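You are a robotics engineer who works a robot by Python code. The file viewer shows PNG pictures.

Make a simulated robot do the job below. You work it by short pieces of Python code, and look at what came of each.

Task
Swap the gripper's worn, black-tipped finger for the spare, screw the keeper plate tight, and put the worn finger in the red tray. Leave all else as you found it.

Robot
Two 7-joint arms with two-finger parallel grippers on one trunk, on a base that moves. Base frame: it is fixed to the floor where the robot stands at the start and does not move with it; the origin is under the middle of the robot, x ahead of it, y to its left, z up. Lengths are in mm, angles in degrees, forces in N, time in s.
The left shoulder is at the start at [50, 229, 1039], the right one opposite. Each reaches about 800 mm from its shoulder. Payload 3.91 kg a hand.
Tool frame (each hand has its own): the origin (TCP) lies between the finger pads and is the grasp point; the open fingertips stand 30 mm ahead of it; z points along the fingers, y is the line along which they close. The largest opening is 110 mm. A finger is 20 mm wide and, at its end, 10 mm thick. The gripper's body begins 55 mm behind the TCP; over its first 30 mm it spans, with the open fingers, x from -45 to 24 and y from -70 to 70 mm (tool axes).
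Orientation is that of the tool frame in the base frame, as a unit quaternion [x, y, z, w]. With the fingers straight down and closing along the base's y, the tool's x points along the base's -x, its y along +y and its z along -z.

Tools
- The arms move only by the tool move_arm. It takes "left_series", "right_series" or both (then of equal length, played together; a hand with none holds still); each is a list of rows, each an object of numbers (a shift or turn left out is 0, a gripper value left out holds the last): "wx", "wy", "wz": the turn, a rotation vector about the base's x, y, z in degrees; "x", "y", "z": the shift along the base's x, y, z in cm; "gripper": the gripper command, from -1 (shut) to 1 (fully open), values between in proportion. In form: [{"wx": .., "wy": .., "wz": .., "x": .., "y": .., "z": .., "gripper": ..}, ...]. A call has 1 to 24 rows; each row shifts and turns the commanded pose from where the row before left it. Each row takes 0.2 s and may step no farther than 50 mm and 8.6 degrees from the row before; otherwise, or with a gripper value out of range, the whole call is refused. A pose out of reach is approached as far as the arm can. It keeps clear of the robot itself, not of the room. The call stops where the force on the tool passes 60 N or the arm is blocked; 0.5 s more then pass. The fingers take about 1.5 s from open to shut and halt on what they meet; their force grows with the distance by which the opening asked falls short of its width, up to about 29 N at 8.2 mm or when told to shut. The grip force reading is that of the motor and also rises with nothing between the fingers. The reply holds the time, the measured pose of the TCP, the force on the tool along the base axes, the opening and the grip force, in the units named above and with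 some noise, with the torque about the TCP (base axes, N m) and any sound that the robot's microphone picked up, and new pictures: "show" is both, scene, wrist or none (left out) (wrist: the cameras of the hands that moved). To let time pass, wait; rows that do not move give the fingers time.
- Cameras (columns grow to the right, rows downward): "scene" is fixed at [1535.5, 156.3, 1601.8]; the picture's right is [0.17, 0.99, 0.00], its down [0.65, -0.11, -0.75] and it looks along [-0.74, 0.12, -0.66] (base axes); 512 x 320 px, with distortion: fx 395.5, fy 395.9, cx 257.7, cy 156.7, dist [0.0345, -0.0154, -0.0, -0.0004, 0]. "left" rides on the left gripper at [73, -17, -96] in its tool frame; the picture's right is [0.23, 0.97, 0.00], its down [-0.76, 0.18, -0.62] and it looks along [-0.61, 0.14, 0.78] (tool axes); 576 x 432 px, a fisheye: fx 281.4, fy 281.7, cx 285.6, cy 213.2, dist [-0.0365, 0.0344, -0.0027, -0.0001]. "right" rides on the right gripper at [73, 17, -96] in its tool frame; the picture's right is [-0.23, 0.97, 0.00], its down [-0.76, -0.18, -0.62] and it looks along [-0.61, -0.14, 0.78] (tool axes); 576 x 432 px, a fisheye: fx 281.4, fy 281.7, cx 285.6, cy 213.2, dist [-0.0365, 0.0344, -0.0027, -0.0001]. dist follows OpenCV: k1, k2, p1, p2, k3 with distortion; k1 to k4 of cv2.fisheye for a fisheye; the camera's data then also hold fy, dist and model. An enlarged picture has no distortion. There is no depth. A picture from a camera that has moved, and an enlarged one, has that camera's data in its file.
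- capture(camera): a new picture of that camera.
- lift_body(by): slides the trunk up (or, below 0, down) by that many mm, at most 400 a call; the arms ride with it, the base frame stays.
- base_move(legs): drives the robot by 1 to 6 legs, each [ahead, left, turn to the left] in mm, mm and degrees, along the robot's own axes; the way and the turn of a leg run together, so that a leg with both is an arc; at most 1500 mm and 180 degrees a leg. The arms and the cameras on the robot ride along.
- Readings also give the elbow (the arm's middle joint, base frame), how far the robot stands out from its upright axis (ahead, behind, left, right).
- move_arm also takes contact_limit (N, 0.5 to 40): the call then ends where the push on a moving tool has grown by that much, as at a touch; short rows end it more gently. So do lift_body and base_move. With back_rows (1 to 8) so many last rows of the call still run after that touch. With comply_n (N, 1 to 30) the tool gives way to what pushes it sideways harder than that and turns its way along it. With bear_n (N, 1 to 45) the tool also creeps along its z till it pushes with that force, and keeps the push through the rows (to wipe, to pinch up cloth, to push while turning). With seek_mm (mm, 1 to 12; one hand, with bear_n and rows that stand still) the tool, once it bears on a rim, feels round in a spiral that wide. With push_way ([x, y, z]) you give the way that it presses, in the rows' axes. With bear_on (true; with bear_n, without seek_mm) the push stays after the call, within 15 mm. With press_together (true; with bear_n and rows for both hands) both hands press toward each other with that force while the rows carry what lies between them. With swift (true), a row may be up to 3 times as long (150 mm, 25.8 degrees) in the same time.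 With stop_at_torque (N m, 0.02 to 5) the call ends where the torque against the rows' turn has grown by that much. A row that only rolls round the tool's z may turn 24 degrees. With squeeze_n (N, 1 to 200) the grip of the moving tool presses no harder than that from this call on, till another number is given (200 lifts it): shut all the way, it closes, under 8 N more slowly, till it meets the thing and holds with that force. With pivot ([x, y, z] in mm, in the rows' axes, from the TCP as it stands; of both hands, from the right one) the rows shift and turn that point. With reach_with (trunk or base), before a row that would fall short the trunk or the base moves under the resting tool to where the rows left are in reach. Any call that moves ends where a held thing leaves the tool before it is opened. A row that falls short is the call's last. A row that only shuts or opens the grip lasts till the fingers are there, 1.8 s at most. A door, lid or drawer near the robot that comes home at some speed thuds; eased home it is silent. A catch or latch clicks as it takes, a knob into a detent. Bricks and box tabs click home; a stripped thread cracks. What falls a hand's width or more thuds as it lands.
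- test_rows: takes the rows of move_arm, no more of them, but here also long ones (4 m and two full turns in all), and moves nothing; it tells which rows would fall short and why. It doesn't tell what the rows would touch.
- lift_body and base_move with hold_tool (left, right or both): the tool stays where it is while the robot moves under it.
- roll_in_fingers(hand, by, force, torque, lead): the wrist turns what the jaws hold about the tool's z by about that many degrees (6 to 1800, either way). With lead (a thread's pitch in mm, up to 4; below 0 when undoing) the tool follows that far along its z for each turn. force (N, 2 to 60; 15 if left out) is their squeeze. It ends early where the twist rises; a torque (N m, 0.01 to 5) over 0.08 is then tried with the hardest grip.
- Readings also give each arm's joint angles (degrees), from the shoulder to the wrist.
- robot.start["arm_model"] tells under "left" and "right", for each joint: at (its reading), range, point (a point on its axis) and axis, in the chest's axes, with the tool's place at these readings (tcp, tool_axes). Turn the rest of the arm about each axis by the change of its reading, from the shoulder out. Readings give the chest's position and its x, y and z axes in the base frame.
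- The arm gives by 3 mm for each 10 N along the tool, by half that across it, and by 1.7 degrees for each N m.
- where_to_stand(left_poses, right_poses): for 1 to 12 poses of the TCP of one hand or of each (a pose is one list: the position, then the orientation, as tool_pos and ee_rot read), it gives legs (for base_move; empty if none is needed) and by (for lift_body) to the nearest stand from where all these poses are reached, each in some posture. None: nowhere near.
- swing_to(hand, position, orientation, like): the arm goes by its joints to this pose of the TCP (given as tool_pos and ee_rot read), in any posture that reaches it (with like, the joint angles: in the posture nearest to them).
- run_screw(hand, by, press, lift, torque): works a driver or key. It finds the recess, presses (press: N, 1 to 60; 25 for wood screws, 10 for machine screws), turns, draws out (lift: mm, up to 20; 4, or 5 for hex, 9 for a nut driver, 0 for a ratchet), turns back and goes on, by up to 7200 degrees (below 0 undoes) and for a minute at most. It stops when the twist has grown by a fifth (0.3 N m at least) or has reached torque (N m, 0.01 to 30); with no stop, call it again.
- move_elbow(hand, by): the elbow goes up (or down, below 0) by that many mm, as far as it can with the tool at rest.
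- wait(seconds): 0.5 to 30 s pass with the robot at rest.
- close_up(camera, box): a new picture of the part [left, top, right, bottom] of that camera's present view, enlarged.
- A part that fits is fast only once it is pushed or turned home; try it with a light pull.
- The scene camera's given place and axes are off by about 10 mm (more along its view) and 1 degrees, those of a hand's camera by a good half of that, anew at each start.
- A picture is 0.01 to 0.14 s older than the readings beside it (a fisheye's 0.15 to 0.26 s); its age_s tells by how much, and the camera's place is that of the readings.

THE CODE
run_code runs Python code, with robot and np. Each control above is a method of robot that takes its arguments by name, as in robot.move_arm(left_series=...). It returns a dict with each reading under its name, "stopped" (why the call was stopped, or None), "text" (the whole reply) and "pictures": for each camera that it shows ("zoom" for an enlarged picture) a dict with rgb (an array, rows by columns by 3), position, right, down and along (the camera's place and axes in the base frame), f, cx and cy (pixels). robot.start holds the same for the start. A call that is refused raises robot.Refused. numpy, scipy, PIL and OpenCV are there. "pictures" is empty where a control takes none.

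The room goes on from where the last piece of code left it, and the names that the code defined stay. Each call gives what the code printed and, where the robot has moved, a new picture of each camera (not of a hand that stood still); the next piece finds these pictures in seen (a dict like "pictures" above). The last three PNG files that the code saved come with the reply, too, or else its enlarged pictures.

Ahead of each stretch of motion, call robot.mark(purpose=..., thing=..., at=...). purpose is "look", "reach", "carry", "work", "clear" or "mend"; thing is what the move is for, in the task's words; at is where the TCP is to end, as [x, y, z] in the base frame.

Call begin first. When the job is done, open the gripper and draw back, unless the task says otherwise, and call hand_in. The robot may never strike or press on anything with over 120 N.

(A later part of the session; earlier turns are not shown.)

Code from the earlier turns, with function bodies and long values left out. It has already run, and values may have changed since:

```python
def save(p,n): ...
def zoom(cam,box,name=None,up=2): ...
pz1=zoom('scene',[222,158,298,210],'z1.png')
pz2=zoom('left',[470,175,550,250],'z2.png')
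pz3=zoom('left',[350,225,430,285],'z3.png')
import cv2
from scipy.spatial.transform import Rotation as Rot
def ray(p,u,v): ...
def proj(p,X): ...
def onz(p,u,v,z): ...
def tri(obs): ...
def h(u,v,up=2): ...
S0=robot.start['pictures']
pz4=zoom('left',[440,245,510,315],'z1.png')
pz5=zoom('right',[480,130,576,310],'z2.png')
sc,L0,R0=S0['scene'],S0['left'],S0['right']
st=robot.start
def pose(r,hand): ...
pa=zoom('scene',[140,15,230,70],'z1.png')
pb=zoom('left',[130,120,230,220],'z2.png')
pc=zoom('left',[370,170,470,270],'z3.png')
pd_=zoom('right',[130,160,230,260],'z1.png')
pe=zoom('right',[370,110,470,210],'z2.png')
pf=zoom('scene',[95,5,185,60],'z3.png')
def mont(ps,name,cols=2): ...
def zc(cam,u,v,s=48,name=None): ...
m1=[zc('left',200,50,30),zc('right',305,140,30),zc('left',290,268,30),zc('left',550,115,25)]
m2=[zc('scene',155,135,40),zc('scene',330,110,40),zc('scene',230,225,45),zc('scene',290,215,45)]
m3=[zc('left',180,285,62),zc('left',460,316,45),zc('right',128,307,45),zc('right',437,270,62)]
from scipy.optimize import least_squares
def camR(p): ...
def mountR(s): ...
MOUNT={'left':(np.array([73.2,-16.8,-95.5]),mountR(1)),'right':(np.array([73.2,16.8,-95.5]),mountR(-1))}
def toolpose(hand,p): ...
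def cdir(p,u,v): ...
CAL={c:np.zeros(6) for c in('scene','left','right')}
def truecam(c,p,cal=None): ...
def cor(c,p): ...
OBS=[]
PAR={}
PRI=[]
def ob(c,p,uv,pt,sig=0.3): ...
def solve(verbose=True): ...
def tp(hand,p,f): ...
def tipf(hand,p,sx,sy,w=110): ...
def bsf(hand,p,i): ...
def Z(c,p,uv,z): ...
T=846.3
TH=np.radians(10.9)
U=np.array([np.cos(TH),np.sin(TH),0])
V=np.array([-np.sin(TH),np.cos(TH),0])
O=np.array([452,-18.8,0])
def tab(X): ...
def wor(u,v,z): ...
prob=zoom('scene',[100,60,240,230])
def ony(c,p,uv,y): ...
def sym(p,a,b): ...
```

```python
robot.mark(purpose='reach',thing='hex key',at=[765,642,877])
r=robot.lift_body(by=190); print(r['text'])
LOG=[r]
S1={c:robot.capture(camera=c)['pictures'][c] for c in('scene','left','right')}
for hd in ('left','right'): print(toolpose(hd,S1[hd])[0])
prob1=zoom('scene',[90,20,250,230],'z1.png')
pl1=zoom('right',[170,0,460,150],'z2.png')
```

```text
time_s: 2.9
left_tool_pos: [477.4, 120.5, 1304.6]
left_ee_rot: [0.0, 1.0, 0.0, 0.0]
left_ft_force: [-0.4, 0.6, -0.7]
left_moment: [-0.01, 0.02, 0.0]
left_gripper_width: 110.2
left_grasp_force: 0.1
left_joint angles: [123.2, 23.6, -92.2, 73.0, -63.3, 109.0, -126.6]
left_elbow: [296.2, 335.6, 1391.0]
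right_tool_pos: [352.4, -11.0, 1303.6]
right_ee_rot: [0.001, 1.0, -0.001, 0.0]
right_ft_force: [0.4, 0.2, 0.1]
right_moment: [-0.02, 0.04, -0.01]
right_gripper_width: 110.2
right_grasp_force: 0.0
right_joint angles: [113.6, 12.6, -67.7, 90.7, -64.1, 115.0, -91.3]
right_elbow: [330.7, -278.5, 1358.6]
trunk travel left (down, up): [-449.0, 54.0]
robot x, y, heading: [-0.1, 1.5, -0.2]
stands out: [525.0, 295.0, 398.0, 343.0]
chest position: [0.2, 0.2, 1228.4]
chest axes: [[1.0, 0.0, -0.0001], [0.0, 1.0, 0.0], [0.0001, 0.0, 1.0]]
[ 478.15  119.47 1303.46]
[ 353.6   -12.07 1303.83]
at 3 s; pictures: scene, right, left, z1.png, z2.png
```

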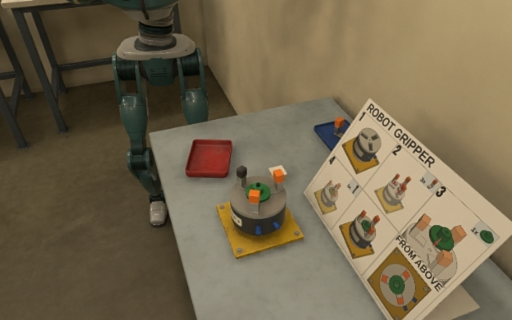

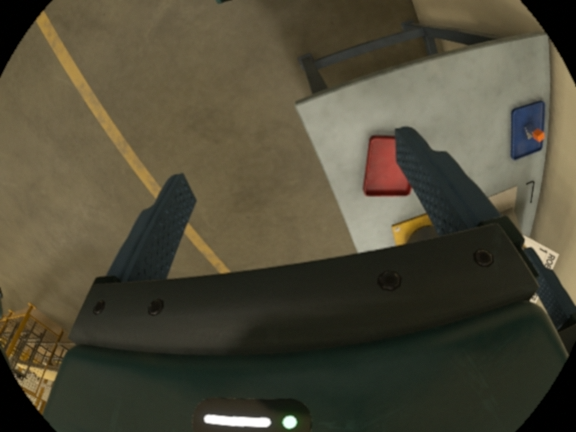

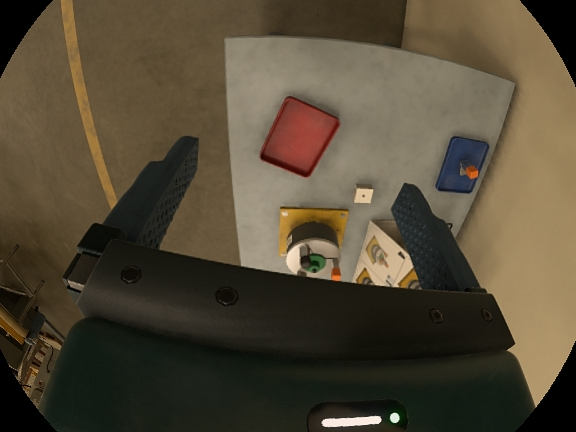

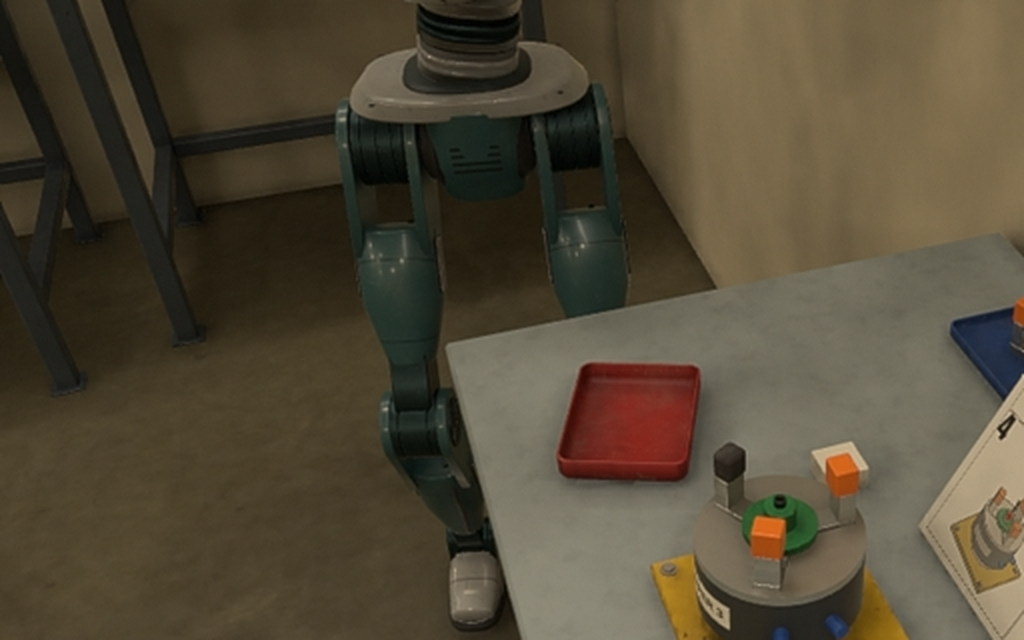

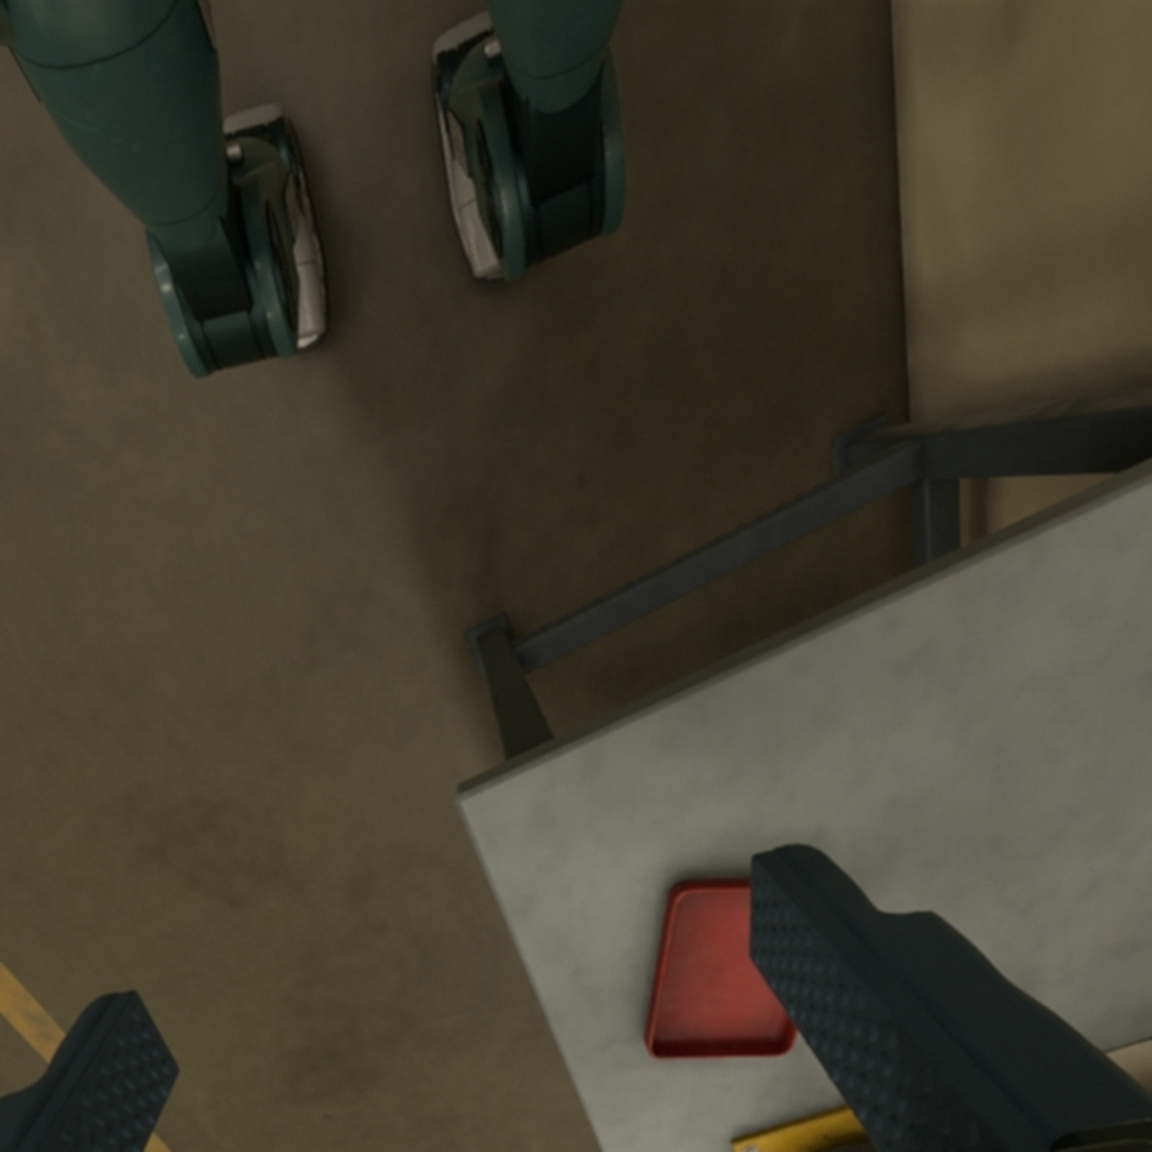

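```python
for hd in ('left','right'):
    for p in (S1[hd],seen[hd]): print(toolpose(hd,p)[0],Rot.from_matrix(toolpose(hd,p)[1]).as_quat()*1000)
print('plate screws',sym(prob1,h(371,105),h(559,92)))
print('thigh top',sym(prob1,h(392,226),h(580,210)))
print('knee slot',tri([(cor('scene',prob1),*h(413,410)),(cor('right',pl1),*h(224,317))]))
print('thigh ring low',tri([(cor('scene',prob1),*h(408,341)),(cor('right',pl1),*h(180,224))]))
print('thigh ring up',tri([(cor('scene',prob1),*h(396,261)),(cor('right',pl1),*h(80,65))]))
print('toe',Z('right',pl1,h(310,349),15),Z('scene',prob1,h(478,628),15))
n1=zc('left',314,250,45,'z1.png')
n2=[zc('left',360,203,25),zc('left',465,168,22),zc('right',531,190,20),zc('right',533,135,18)]; mont(n2,'z2.png')
n3=[zc('left',230,42,20),zc('right',300,104,20),zc('left',300,136,45),zc('right',405,228,20)]; mont(n3,'z3.png')
```

```text
[ 478.15  119.47 1303.46] [  -0.24 1000.     -0.37   -0.21]
[ 478.15  119.47 1303.46] [  -0.24 1000.     -0.37   -0.21]
[ 353.6   -12.07 1303.83] [   1.29 1000.      0.1     0.25]
[ 353.6   -12.07 1303.83] [   1.29 1000.      0.1     0.25]
plate screws (array([  42.05, -117.5 ,  935.39]), (np.float64(5.808392226469816), np.float64(117.5)))
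thigh top (array([  41.83, -126.5 ,  760.58]), (np.float64(10.067844716574308), np.float64(126.5)))
knee slot (array([ 131.07, -140.34,  512.39]), [0.56, 0.56])
thigh ring low (array([  98.85, -133.41,  610.  ]), [3.08, 3.08])
thigh ring up (array([  57.15, -137.4 ,  715.99]), [8.36, 8.36])
toe [  97.65 -125.08   15.  ] [ 111.97 -126.83   15.  ]
at 3 s; pictures: z1.png, z2.png, z3.png
```

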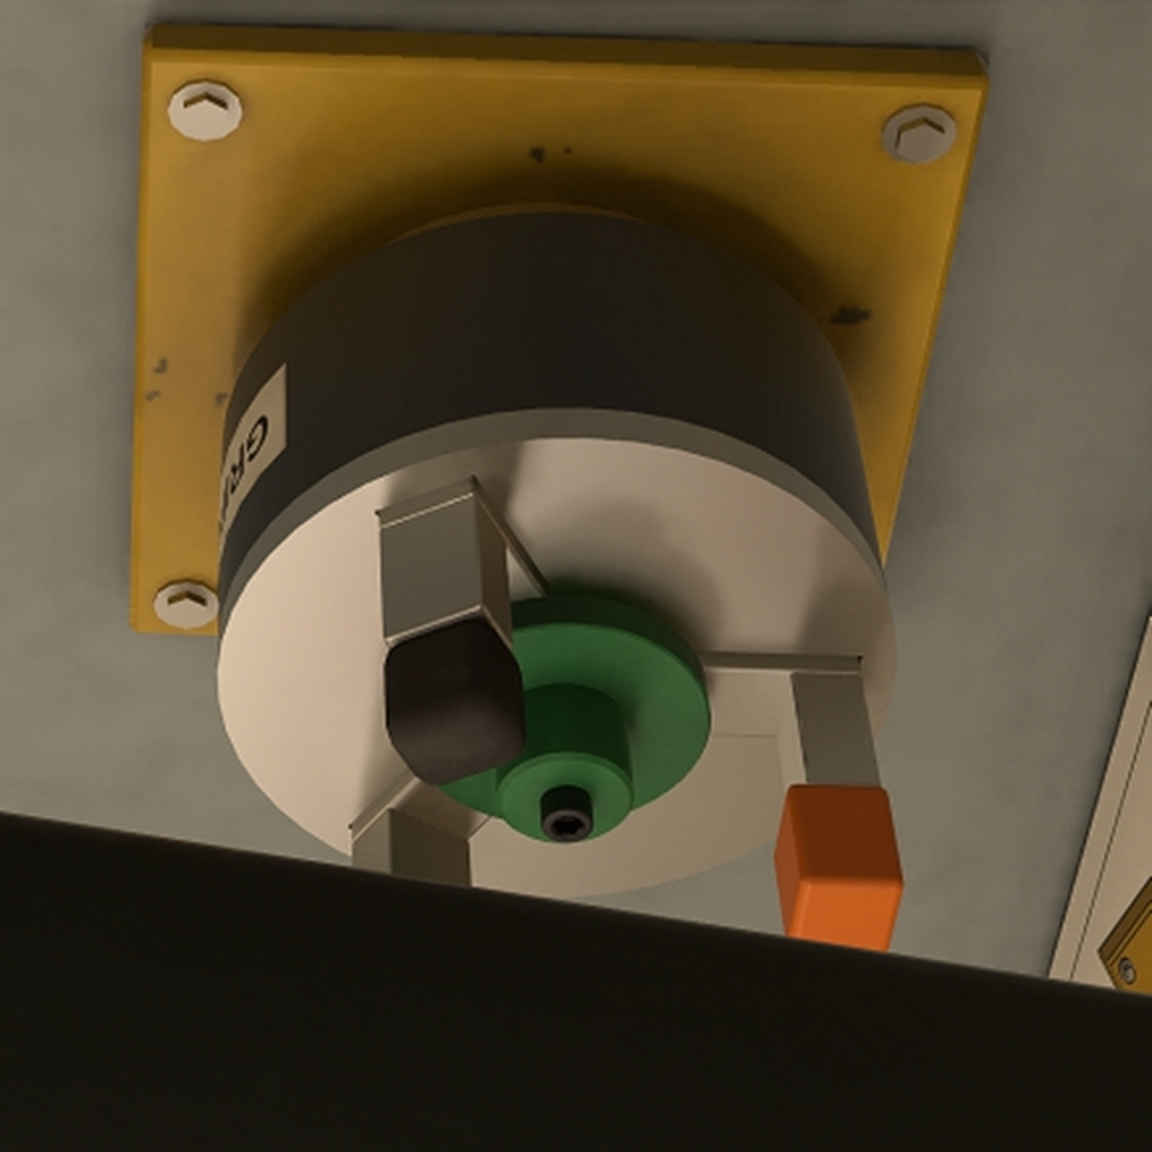

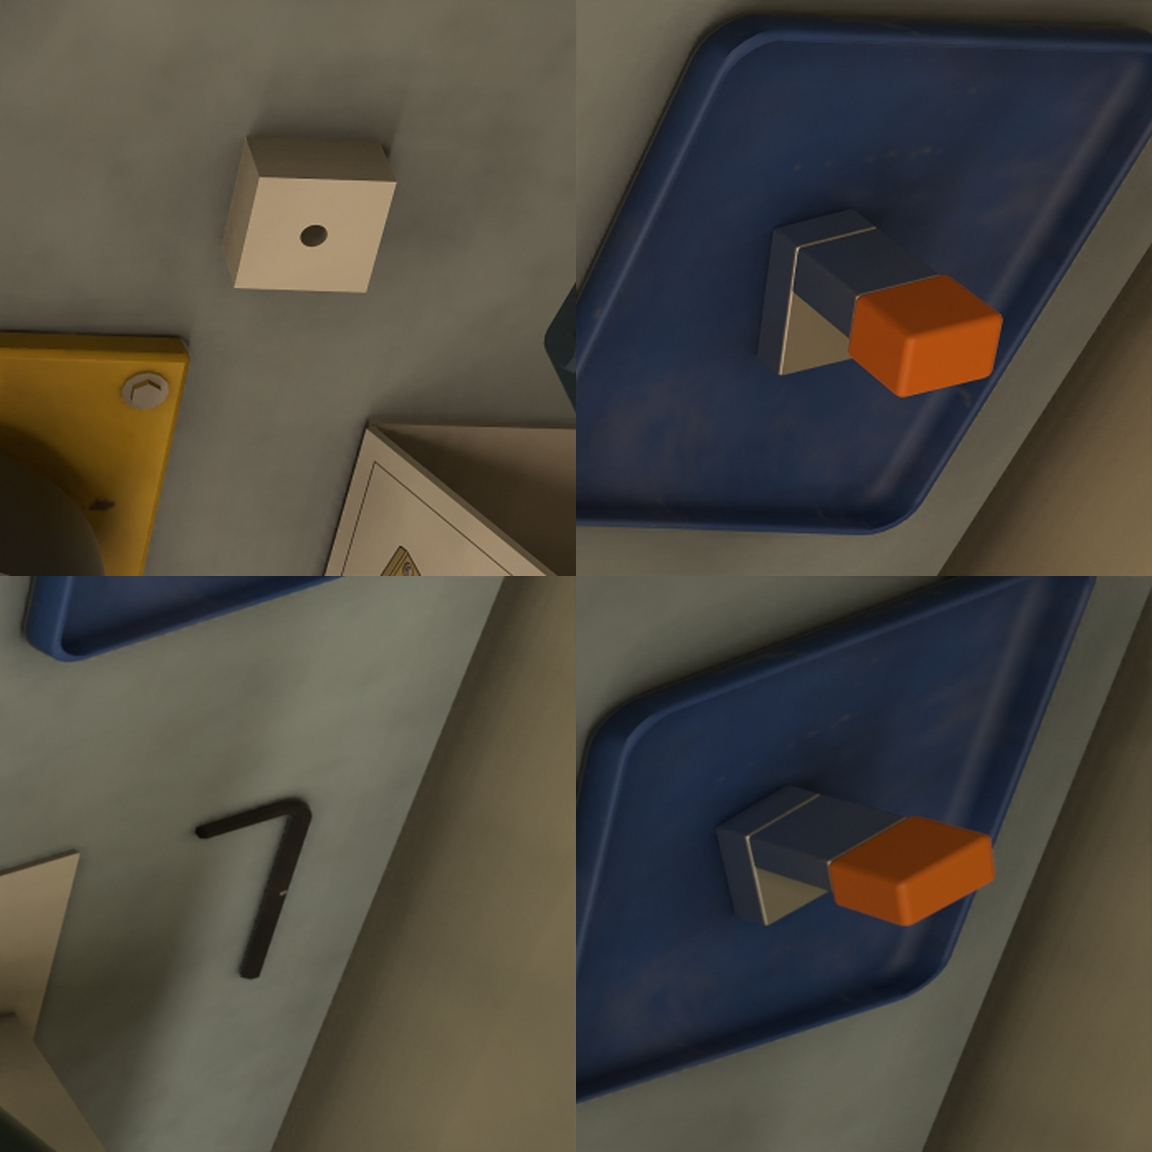

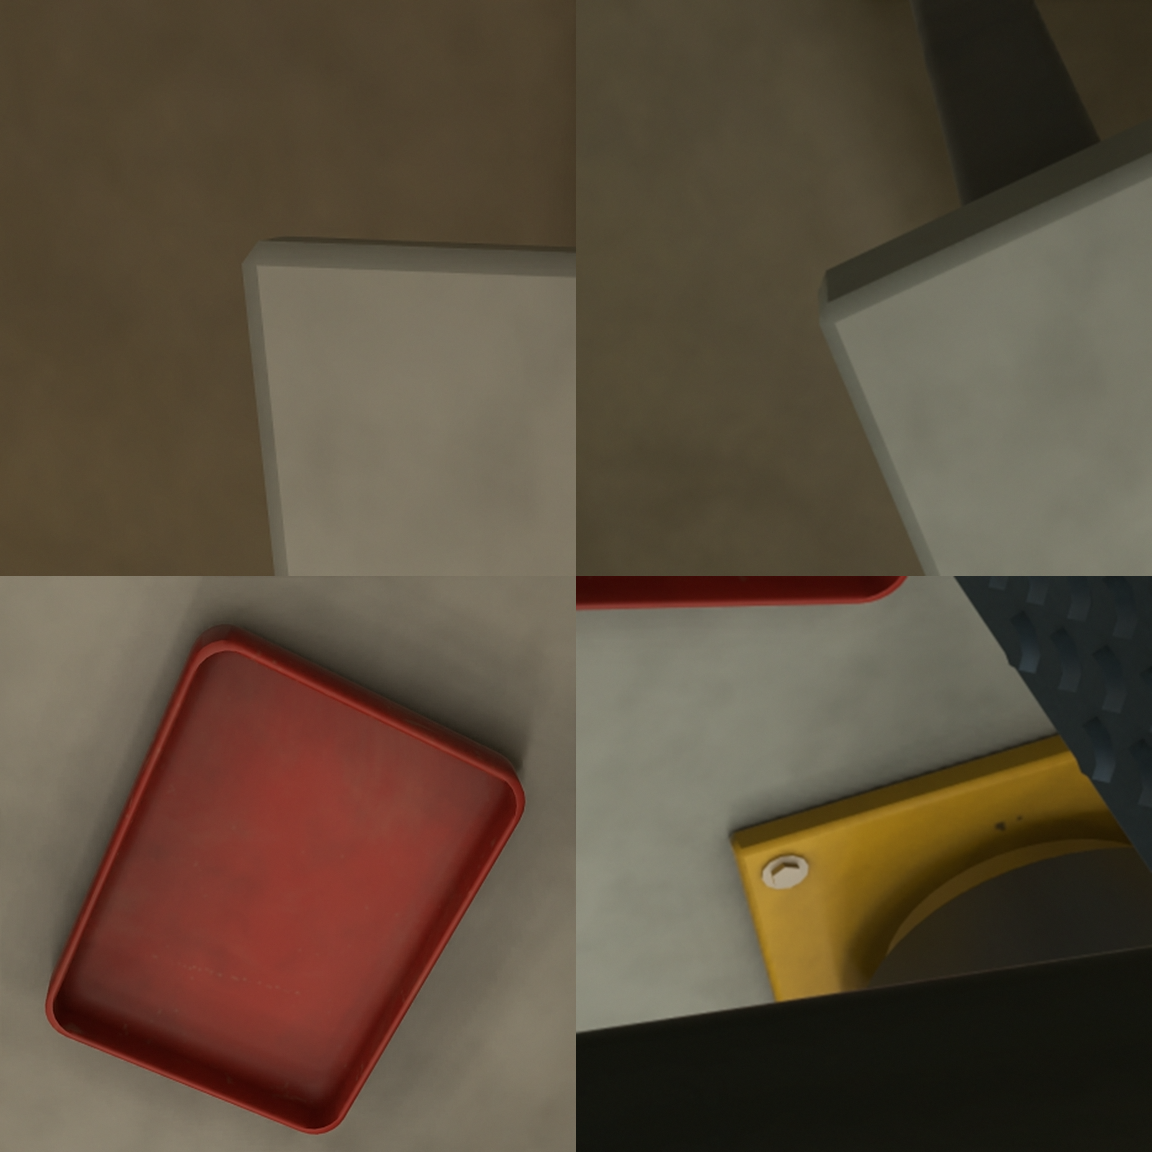

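```python
VIEWS={}
def vkey(c,p): return 'v_%s_%.1f_%.1f_%.1f'%(c,*p['position'])
def view(c,p,r=None):
    k=vkey(c,p)
    if k not in VIEWS:
        t,Rt=toolpose(c,p); VIEWS[k]=dict(t=t,R=Rt,mu=np.zeros(6),sg=np.array([.08]*3+[.8]*3)); PAR[k]=np.zeros(6)
        PRI.append(lambda P,k=k:(P[k]-VIEWS[k]['mu'])/VIEWS[k]['sg'])
    if r is not None:
        v=VIEWS[k];P_,R_=pose(r,c)
        v['mu']=np.r_[0.5*np.degrees((R_*Rot.from_matrix(v['R']).inv()).as_rotvec()),0.8*(P_-v['t'])]; v['sg']=np.array([.06]*3+[.4]*3); PAR[k]=v['mu'].copy()
    return k
def rv(x): return cv2.Rodrigues(np.radians(np.array(x,float)))[0]
def vpose(k,P=None):
    x=(P or PAR)[k];v=VIEWS[k]; return v['t']+x[3:],rv(x[:3])@v['R']
def tp(hand,p,f):
    k=view(hand,p)
    def g(P):
        t,Rt=vpose(k,P); return t+Rt@np.array(f(P),float)
    return g
def cor(c,p):
    x=CAL[c]
    if c=='scene': o,R_=p['position'],camR(p)
    else:
        k=vkey(c,p); t,Rt=vpose(k) if k in VIEWS else toolpose(c,p)
        o,R_=t+Rt@MOUNT[c][0],Rt@MOUNT[c][1]
    o,R_=o+R_@x[3:],R_@rv(x[:3]); q=dict(p); q.update(position=o,right=R_[:,0],down=R_[:,1],along=R_[:,2]); return q
def intool(c,p):
    x=CAL[c];o,R_=MOUNT[c]; o,R_=o+R_@x[3:],R_@rv(x[:3]); q=dict(p); q.update(position=o,right=R_[:,0],down=R_[:,1],along=R_[:,2]); return q
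OBS=[]
def ob(c,p,uv,pt,sig=0.3,z0=850.):
    k=None if c=='scene' else view(c,p)
    OBS.append((c,k,cdir(p,*uv),pt,sig))
    if isinstance(pt,str) and pt not in PAR: PAR[pt]=onz(cor(c,p),*uv,z0)
SCO,SCR=sc['position'].copy(),camR(sc)
def solve(show=None,thr=1.5):
    keys=list(PAR); sizes=[len(PAR[k]) for k in keys]
    x0=np.concatenate([CAL[c] for c in CAL]+[PAR[k] for k in keys])
    def unpack(x):
        cal={c:x[6*i:6*i+6] for i,c in enumerate(CAL)};P={};j=18
        for k,s in zip(keys,sizes): P[k]=x[j:j+s];j+=s
        return cal,P
    def res(x,det=False):
        cal,P=unpack(x);out=[];D=[];C={}
        for i,(c,k,d,pt,sig) in enumerate(OBS):
            if k not in C:
                if k is None: o,R_=SCO,SCR
                else: t,Rt=vpose(k,P); o,R_=t+Rt@MOUNT[c][0],Rt@MOUNT[c][1]
                C[k]=(o+R_@cal[c][3:],R_@rv(cal[c][:3]))
            X=P[pt] if isinstance(pt,str) else pt(P)
            Xc=C[k][1].T@(X-C[k][0])
            e=Xc-d*(Xc@d)/(d@d); out.append(e/sig)
            if det and np.linalg.norm(e)>thr*sig: D.append((i,c,pt if isinstance(pt,str) else 'f',round(float(np.linalg.norm(e)),2)))
        if det: return D
        out.append(cal['scene']/[1,1,1,10,10,20])
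        for c in('left','right'): out.append(cal[c]/[.6,.6,.6,6,6,8])
        for f in PRI: out.append(np.atleast_1d(f(P)))
        return np.concatenate(out)
    s=least_squares(res,x0,loss='soft_l1',f_scale=2,x_scale='jac',max_nfev=25)
    cal,P=unpack(s.x);CAL.update(cal);PAR.update(P)
    cov=np.linalg.pinv(s.jac.T@s.jac);sc_,sP=unpack(np.sqrt(np.diag(cov)))
    for c in CAL: print(c,CAL[c],'+-',sc_[c])
    for k in (show or PAR): print(k,PAR[k],'+-',sP[k])
    print('outliers',res(s.x,True))
for hd in('left','right'): view(hd,S0[hd],st); view(hd,S1[hd],LOG[0])
ob('left',pb,h(831,316),tipf('left',L0,1,-1),.1);ob('left',pb,h(824,642),tipf('left',L0,-1,-1),.1)
ob('left',pc,h(343,224),tipf('left',L0,1,1),.1);ob('left',pc,h(197,473),tipf('left',L0,-1,1),.1)
ob('right',pd_,h(660,205),tipf('right',R0,1,-1),.1);ob('right',pd_,h(816,492),tipf('right',R0,-1,-1),.1)
ob('right',pe,h(256,369),tipf('right',R0,1,1),.1);ob('right',pe,h(249,672),tipf('right',R0,-1,1),.1)
for i,(k,uv) in enumerate([(0,(119,221)),(0,(515,277)),(1,(691-576,226)),(1,(961-576,265))]): ob('left',m3[k],uv,bsf('left',L0,i),.1)
for i,(k,uv) in enumerate([(2,(166,848-576)),(2,(480,807-576)),(3,(630-576,845-576)),(3,(1011-576,794-576))]): ob('right',m3[k],uv,bsf('right',R0,i),.1)
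ob('scene',pa,h(271,623),tipf('left',L0,-1,-1),.7);ob('scene',pa,h(729,589),tipf('left',L0,-1,1),.7);ob('scene',pf,h(283,554),tipf('right',R0,-1,-1),.7)
for n,a_,b_,c_ in [('wb1',(615,127),(340,455),(259,177)),('wb2',(778,87),(614,464),(395,182)),('wb3',(845,195),(540,647),(366,292))]:
    ob('scene',pz1,h(*a_),n,.3);ob('left',pz3,h(*b_),n,.3);ob('left',n2[0],c_,n,.3)
ob('left',m1[0],(270,292),'tc1',.4);ob('right',m1[1],(820-576,349),'tc1',.4);ob('scene',m2[0],(220,147),'tc1',.8)
ob('left',n3[0],(257,265),'tc1',.4);ob('right',n3[1],(835-576,323),'tc1',.4)
ob('left',m1[3],(1077-576,828-576),'tc2',1.5);ob('scene',m2[1],(765-512,74),'tc2',2)
ob('left',pz4,h(543,460),'kb',1.5);ob('right',pz5,h(897,577),'kb',1.5)
ob('left',pz2,h(393,556),'sp1',.3);ob('right',pz5,h(991,238),'sp1',.4);ob('scene',m2[1],(792-512,305),'sp1',.7)
ob('left',pz2,h(348,682),'sp2',.3);ob('right',pz5,h(984,315),'sp2',.4)
ob('left',pz2,h(488,536),'sp3',.3);ob('right',pz5,h(1074,201),'sp3',.4)
for n,a_,b_ in [('sp1',(797,248),(748,837)),('sp2',(781,374),(766,924)),('sp3',(876,228),(820,795))]:
    ob('left',n2[1],(a_[0]-576,a_[1]),n,.3);ob('right',n2[3],(b_[0]-576,b_[1]-576),n,.4)
ob('left',pz3,h(514,836),'bd',1);ob('scene',m2[3],(845-512,356-320),'bd',1);ob('left',n2[0],(367,429),'bd',1)
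ob('scene',m2[2],(209,381-320),'b1',.5);ob('left',n1,h(205,110),'b1',.3);ob('right',n3[3],(785-576,871.5-576),'b1',.4)
ob('scene',m2[2],(309,625.5-320),'b2',.6);ob('left',n1,h(186,604),'b2',.3)
ob('left',pz3,h(89,789),'b4',.3);ob('left',n1,h(919,133),'b4',.3)
ob('scene',pz1,h(489,319),'screw',.25,980);ob('left',n1,h(567,825),'screw',.25)
ob('scene',pz1,h(223,347),'pk1',.3,950);ob('left',n1,h(375,512),'pk1',.3)
ob('scene',pz1,h(224,225),'wf1',.4,980);ob('left',n1,h(386,642),'wf1',.3)
ob('scene',pz1,h(228,336),'wf0',.4,950);ob('left',n1,h(381,526),'wf0',.3)
solve()
T=PAR['tc1'][2]
for n,uv in [('short',(200,832-576)),('bend',(303,803-576)),('long',(249,973-576))]: print(n,tab(Z('right',n2[2],uv,T+2.5)))
print('edge',tab(Z('right',n2[2],(400,830-576),T)),'boardfoot',tab(Z('right',n2[2],(79,853-576),T+3)))
```

```text
scene [ 1.49 -0.13 -0.06 -0.26 -6.05  6.75] +- [0.23 0.09 0.09 2.05 4.87 3.39]
left [ 0.36 -1.05 -0.22 -6.85  1.17  1.09] +- [0.15 0.06 0.04 0.17 0.57 0.89]
right [-0.01 -0.76 -0.04  0.66  4.75  5.  ] +- [0.14 0.05 0.04 0.13 0.56 0.88]
tip [ 9.74 55.69 30.03] +- [0.06 0.28 0.69]
bs [ 23.41  24.97  45.58 -64.33] +- [0.32 0.19 0.33 0.83]
wb1 [707.57 322.68 870.51] +- [1.2  0.82 1.38]
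wb2 [700.09 361.91 870.5 ] +- [1.19 0.91 1.38]
wb3 [738.81 369.4  870.53] +- [1.3  0.95 1.38]
tc1 [451.33 -18.23 849.16] +- [0.91 0.42 1.29]
tc2 [327.99 621.96 849.12] +- [1.86 2.43 1.56]
kb [757.69 660.38 852.36] +- [3.23 4.17 1.97]
sp1 [567.36 558.62 864.24] +- [1.04 1.41 1.4 ]
sp2 [601.98 579.24 864.24] +- [1.13 1.5  1.4 ]
sp3 [557.68 574.89 864.25] +- [1.03 1.47 1.4 ]
bd [800.86 401.28 853.58] +- [1.65 1.25 1.78]
v_left_404.5_103.5_1209.6 [ 0.04 -0.01 -0.02 -0.7  -0.55  0.56] +- [0.05 0.05 0.04 0.35 0.33 0.36]
v_left_405.0_102.7_1399.0 [ 0.01 -0.02 -0.01 -0.58  0.72  0.99] +- [0.05 0.05 0.04 0.36 0.35 0.35]
v_right_278.5_4.8_1208.9 [-0.09  0.01 -0.02  0.62  0.69  0.47] +- [0.05 0.06 0.05 0.35 0.34 0.36]
v_right_280.4_4.9_1399.3 [-0.06  0.02  0.06 -1.04  0.98 -0.23] +- [0.05 0.05 0.05 0.37 0.36 0.37]
b1 [824.34 180.23 861.33] +- [1.5  0.67 1.57]
b2 [965.44 207.44 860.75] +- [1.92 0.81 1.81]
b4 [795.91 320.96 862.48] +- [1.89 1.14 2.18]
screw [881.27 264.6  981.78] +- [1.66 0.8  1.54]
pk1 [844.05 218.73 946.72] +- [1.53 0.71 1.51]
wf1 [844.37 220.1  978.77] +- [1.55 0.72 1.5 ]
wf0 [844.35 219.85 949.8 ] +- [1.54 0.72 1.52]
outliers []
short [428.28 578.85 851.66]
bend [428.81 611.63 851.66]
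long [518.49 613.9  851.66]
edge [461.63 651.9  849.16] boardfoot [419.92 537.49 852.16]
at 3 s; pictures: none, as the robot has not moved
```

```python
AM=st['arm_model']
def fk(hand,q):
    m=AM[hand];R_=np.eye(3);t=np.zeros(3);pts=[]
    for i in range(7):
        p=np.array(m['point'][i]);a=np.array(m['axis'][i]);a=a/np.linalg.norm(a)
        pts.append(R_@p+t)
        Ri=rv(a*(q[i]-m['at'][i])); t=R_@(p-Ri@p)+t; R_=R_@Ri
    return R_@np.array(m['tcp'])+t,R_@np.array(m['tool_axes']).T,pts
def ik(hand,P,R_,stand,q0,j3=None):
    c,hd=stand;Rb=rv([0,0,hd]);Pl=Rb.T@(P-c);Rl=Rb.T@R_
    rg=np.array(AM[hand]['range'])
    def f(q):
        p,r_,_=fk(hand,q); e=np.r_[p-Pl,5*np.degrees(Rot.from_matrix(r_@Rl.T).as_rotvec()),0.003*(q-q0)]
        return e if j3 is None else np.r_[e,.1*(q[2]-j3)]
    s=least_squares(f,np.clip(q0,rg[:,0]+.1,rg[:,1]-.1),bounds=(rg[:,0],rg[:,1]))
    return s.x,np.linalg.norm(s.fun[:6]),tab(c+Rb@fk(hand,s.x)[2][3])
EZ=np.array([0,0,1.])
def Rxz(x,z): z=z/np.linalg.norm(z);x=x-z*(x@z);x=x/np.linalg.norm(x);return np.stack([x,np.cross(z,x),z],1)
def down(a): a=np.radians(a); return Rxz(np.array([np.cos(a),np.sin(a),0]),-EZ)
stand=(wor(-78,75,1228),10.9+7)
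print(stand)
for n,hd,P,R_ in [('key','left',wor(428,583,880),Rxz(-V,-EZ)),('spare','left',wor(228,562,930),down(-60)),('keeperL','left',np.array([881,265,992.]),down(-40)),('screwR','right',np.array([881,265,1070.]),down(90)),('tray','left',np.array([625,168,930.]),down(-40)),
   ('hoL','left',wor(290,140,1090),Rxz(U,-V-EZ)),('hoR','right',wor(260,120,1070),Rxz(-U,V-EZ))]:
    for j3 in(-50,-90,-130):
        q,e,el=ik(hd,P,R_,stand,np.array([100,10,j3,60,-60,90,0.]),j3); print(n,q.round(0),round(e,1),el.round(0))
def row(dP,dR=None,g=None):
    w=np.zeros(3) if dR is None else np.degrees(Rot.from_matrix(dR).as_rotvec())
    d=dict(x=dP[0]/10,y=dP[1]/10,z=dP[2]/10,wx=w[0],wy=w[1],wz=w[2]); d={k:float(v) for k,v in d.items()}
    if g is not None: d['gripper']=float(g)
    return d
def G(w): return w/55.-1
EX=np.array([1.,0,0]);EY=np.array([0,1.,0])
PL,RL=pose(r,'left');PR,RR=pose(r,'right');RL=RL.as_matrix();RR=RR.as_matrix()
for off in (27,32):
    RL2=Rxz(EX,-EY-EZ);PL2=np.array([380,20,1100.]);RR2=Rxz(-EX,EY-EZ);PR2=PL2+RL2@[-off,0,28]
    pre=PR2-RR2[:,2]*120
    ls=[row(np.zeros(3),None,G(5)),row(PL2-PL,RL2@RL.T)]+[row(np.zeros(3))]*6
    rs=[row(pre-PR,RR2@RR.T,G(22)),row(np.zeros(3))]+[row(RR2[:,2]*20)]*6
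    print(robot.test_rows(left_series=ls,right_series=rs)['text'])
```

```text
(array([ 361.23,   40.1 , 1228.  ]), 17.9)
key [  58.   40.  -50.   45. -119.   85.  -99.] 0.0 [ 136.  520. 1107.]
key [ 73.  44. -90.  45. -90.  73. -96.] 0.0 [ 145.  535. 1158.]
key [  88.   40. -130.   45.  -59.   61.  -99.] 0.0 [ 167.  523. 1207.]
spare [  34.   84.  -50.  107. -100.   76.  -56.] 0.0 [ -57.  617. 1196.]
spare [ 71.  85. -90. 107. -97.  72. -55.] 0.0 [ -52.  619. 1214.]
spare [ 108.   84. -130.  107.  -95.   69.  -55.] 0.0 [ -46.  619. 1230.]
keeperL [  65.    4.  -50.   62. -132.  107.  -16.] 0.0 [ 227.  351. 1108.]
keeperL [ 85.  12. -90.  62. -94.  87.  -8.] 0.0 [ 243.  388. 1201.]
keeperL [ 105.    4. -130.   62.  -56.   66.  -14.] 0.0 [ 244.  353. 1295.]
screwR [  79.  -14.  -50.   40. -131.  107.  -28.] 0.0 [ 280.  -19. 1186.]
screwR [ 94.  -9. -90.  40. -87.  92. -23.] 0.0 [ 291.  -40. 1247.]
screwR [ 108.  -14. -130.   40.  -44.   78.  -29.] 0.0 [ 273.  -20. 1306.]
tray [  40.   19.  -66.  124. -130.  115.   27.] 0.1 [ 130.  418. 1005.]
tray [  66.   25.  -90.  124. -114.   94.   40.] 0.0 [ 193.  451. 1109.]
tray [ 109.    9. -130.  124.  -93.   49.   51.] 0.0 [ 234.  376. 1317.]
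hoL [ 56.  35. -50. 118. -88.  77.  64.] 0.0 [ 145.  501. 1091.]
hoL [ 89.  45. -90. 118. -68.  50.  58.] 0.0 [ 150.  540. 1226.]
hoL [ 123.   35. -130.  118.  -28.   28.   28.] 0.0 [ 148.  502. 1360.]
hoR [  47.   32.  -50.  130. -108.   76.  -93.] 0.0 [ 224. -273. 1055.]
hoR [ 85.  44. -90. 130. -99.  45. -85.] 0.0 [ 260. -315. 1207.]
hoR [ 123.   32. -130.  130.  -88.   13.  -81.] 0.0 [ 251. -270. 1363.]
every row is in reach
every row is in reach
at 3 s; pictures: scene
```

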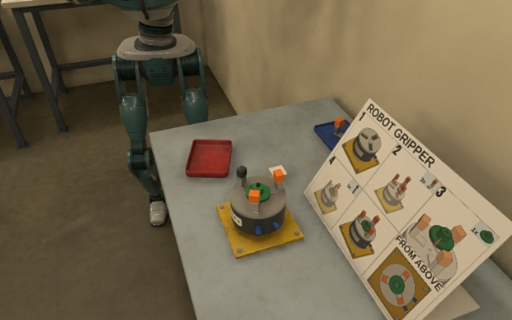

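```python
pbt=zc('right',552,255,14,'z1.png'); pbs=zc('scene',372,108,30,'z2.png')
print('leg',[tab(Z('right',pl1,h(*uv),3)).round(0) for uv in [(466,634),(505,613)]])
robot.mark(purpose='reach',thing='hex key',at=[762,634,881])
r=robot.base_move(legs=[[190,-10,18.1]]); print(r['text']); LOG.append(r)
```

```text
leg [array([ 9., 25.,  3.]), array([ 8., 91.,  3.])]
time_s: 8.9
left_tool_pos: [587.4, 261.5, 1304.7]
left_ee_rot: [-0.14, 0.99, 0.0, -0.001]
left_ft_force: [0.2, -0.5, -0.1]
left_moment: [0.02, 0.0, 0.0]
left_gripper_width: 110.2
left_grasp_force: 0.0
left_joint angles: [123.2, 23.6, -92.1, 72.9, -63.3, 109.0, -126.6]
left_elbow: [352.5, 415.9, 1387.5]
right_tool_pos: [504.2, 101.3, 1304.4]
right_ee_rot: [-0.14, 0.99, 0.0, 0.0]
right_ft_force: [0.5, 0.2, 0.2]
right_moment: [0.01, -0.02, -0.01]
right_gripper_width: 110.2
right_grasp_force: 0.0
right_joint angles: [113.7, 12.5, -67.7, 90.6, -64.0, 115.1, -91.3]
right_elbow: [552.6, -161.6, 1360.6]
trunk travel left (down, up): [-448.0, 55.0]
robot x, y, heading: [160.6, 15.3, 16.2]
stands out: [524.0, 295.0, 398.0, 343.0]
chest position: [162.2, 14.2, 1229.1]
chest axes: [[0.9608, 0.2772, 0.0], [-0.2772, 0.9608, 0.0], [0.0, 0.0, 1.0]]
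stops so far: 1
stopped in leg 1: the robot was blocked (the scanner: something stands in the base's way); the commanded pose is now the measured one
at 9 s; pictures: scene, right, left, z1.png, z2.png
```

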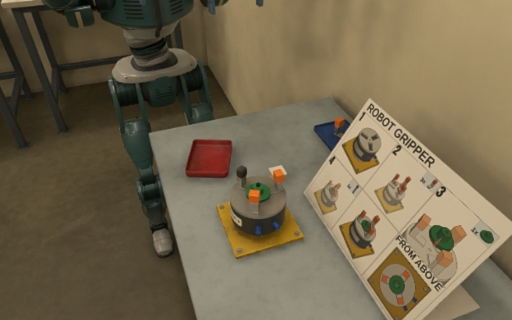

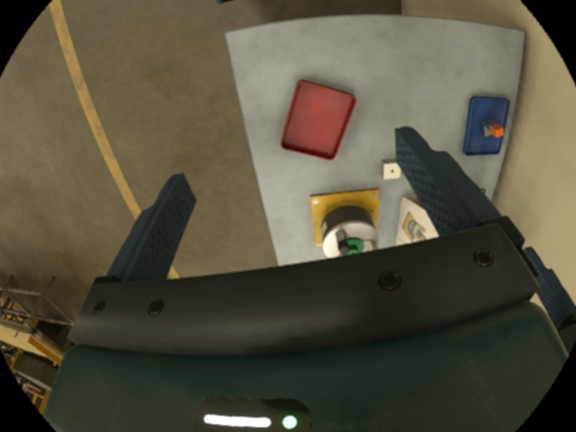

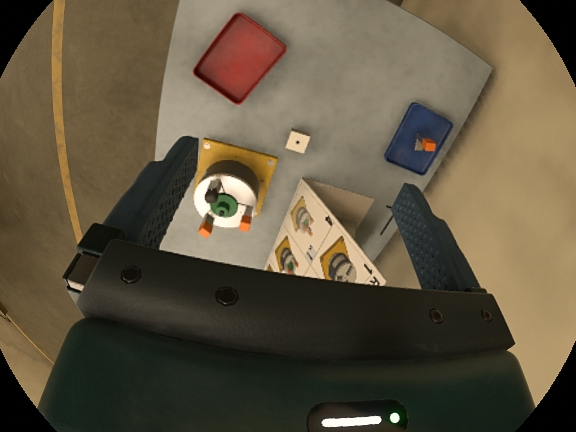

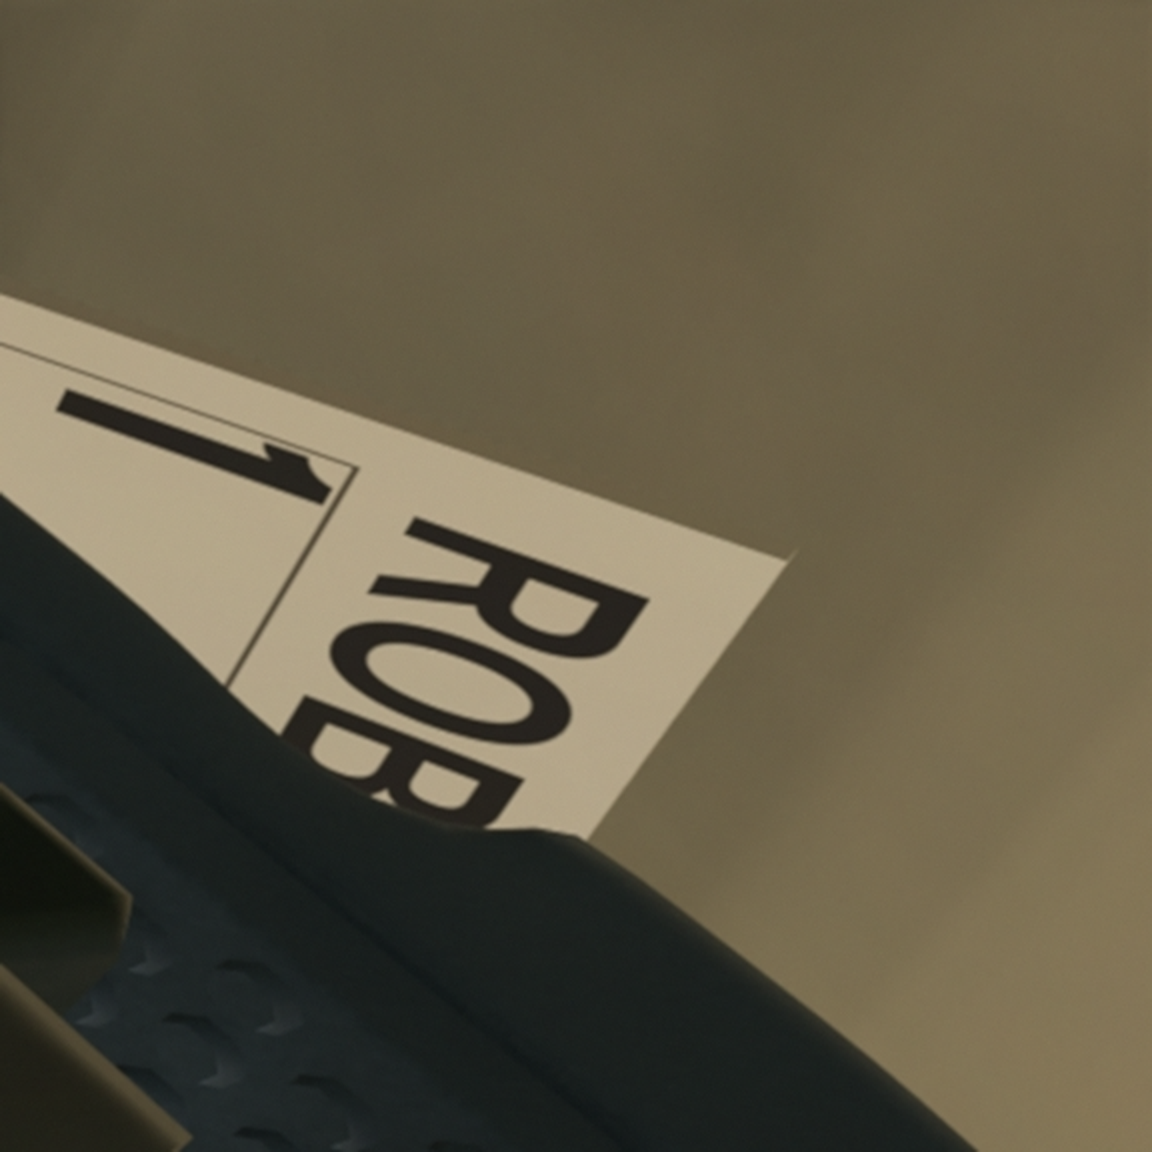

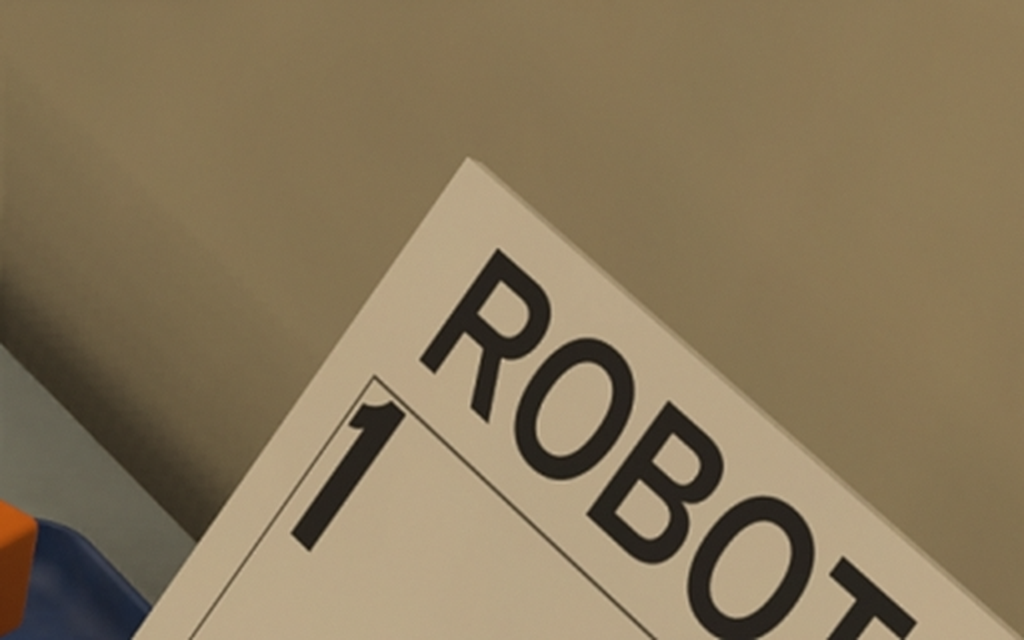

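```python
S2=dict(seen); r2=r
for hd in('left','right'): print(toolpose(hd,S2[hd])[0]-r[hd+'_tool_pos']); view(hd,S2[hd],r)
ob('right',pbt,h(357,467),'bframe',.5,1080);ob('scene',pbs,h(374,377),'bframe',.4)
ob('right',pbt,h(787,561),'btop',.8,1110);ob('scene',pbs,h(468,156),'btop',.6)
o1=zc('left',234,188,52,'z1.png')
o2=[zc('left',388,218,22),zc('left',425,144,20),zc('left',298,141,20),zc('right',232,38,20)]; mont(o2,'z2.png')
o3=zc('right',358,208,54,'z3.png')
```

```text
[ 0.93 -1.49  0.46]
[-0.37 -0.43 -0.56]
at 9 s; pictures: z1.png, z2.png, z3.png
```

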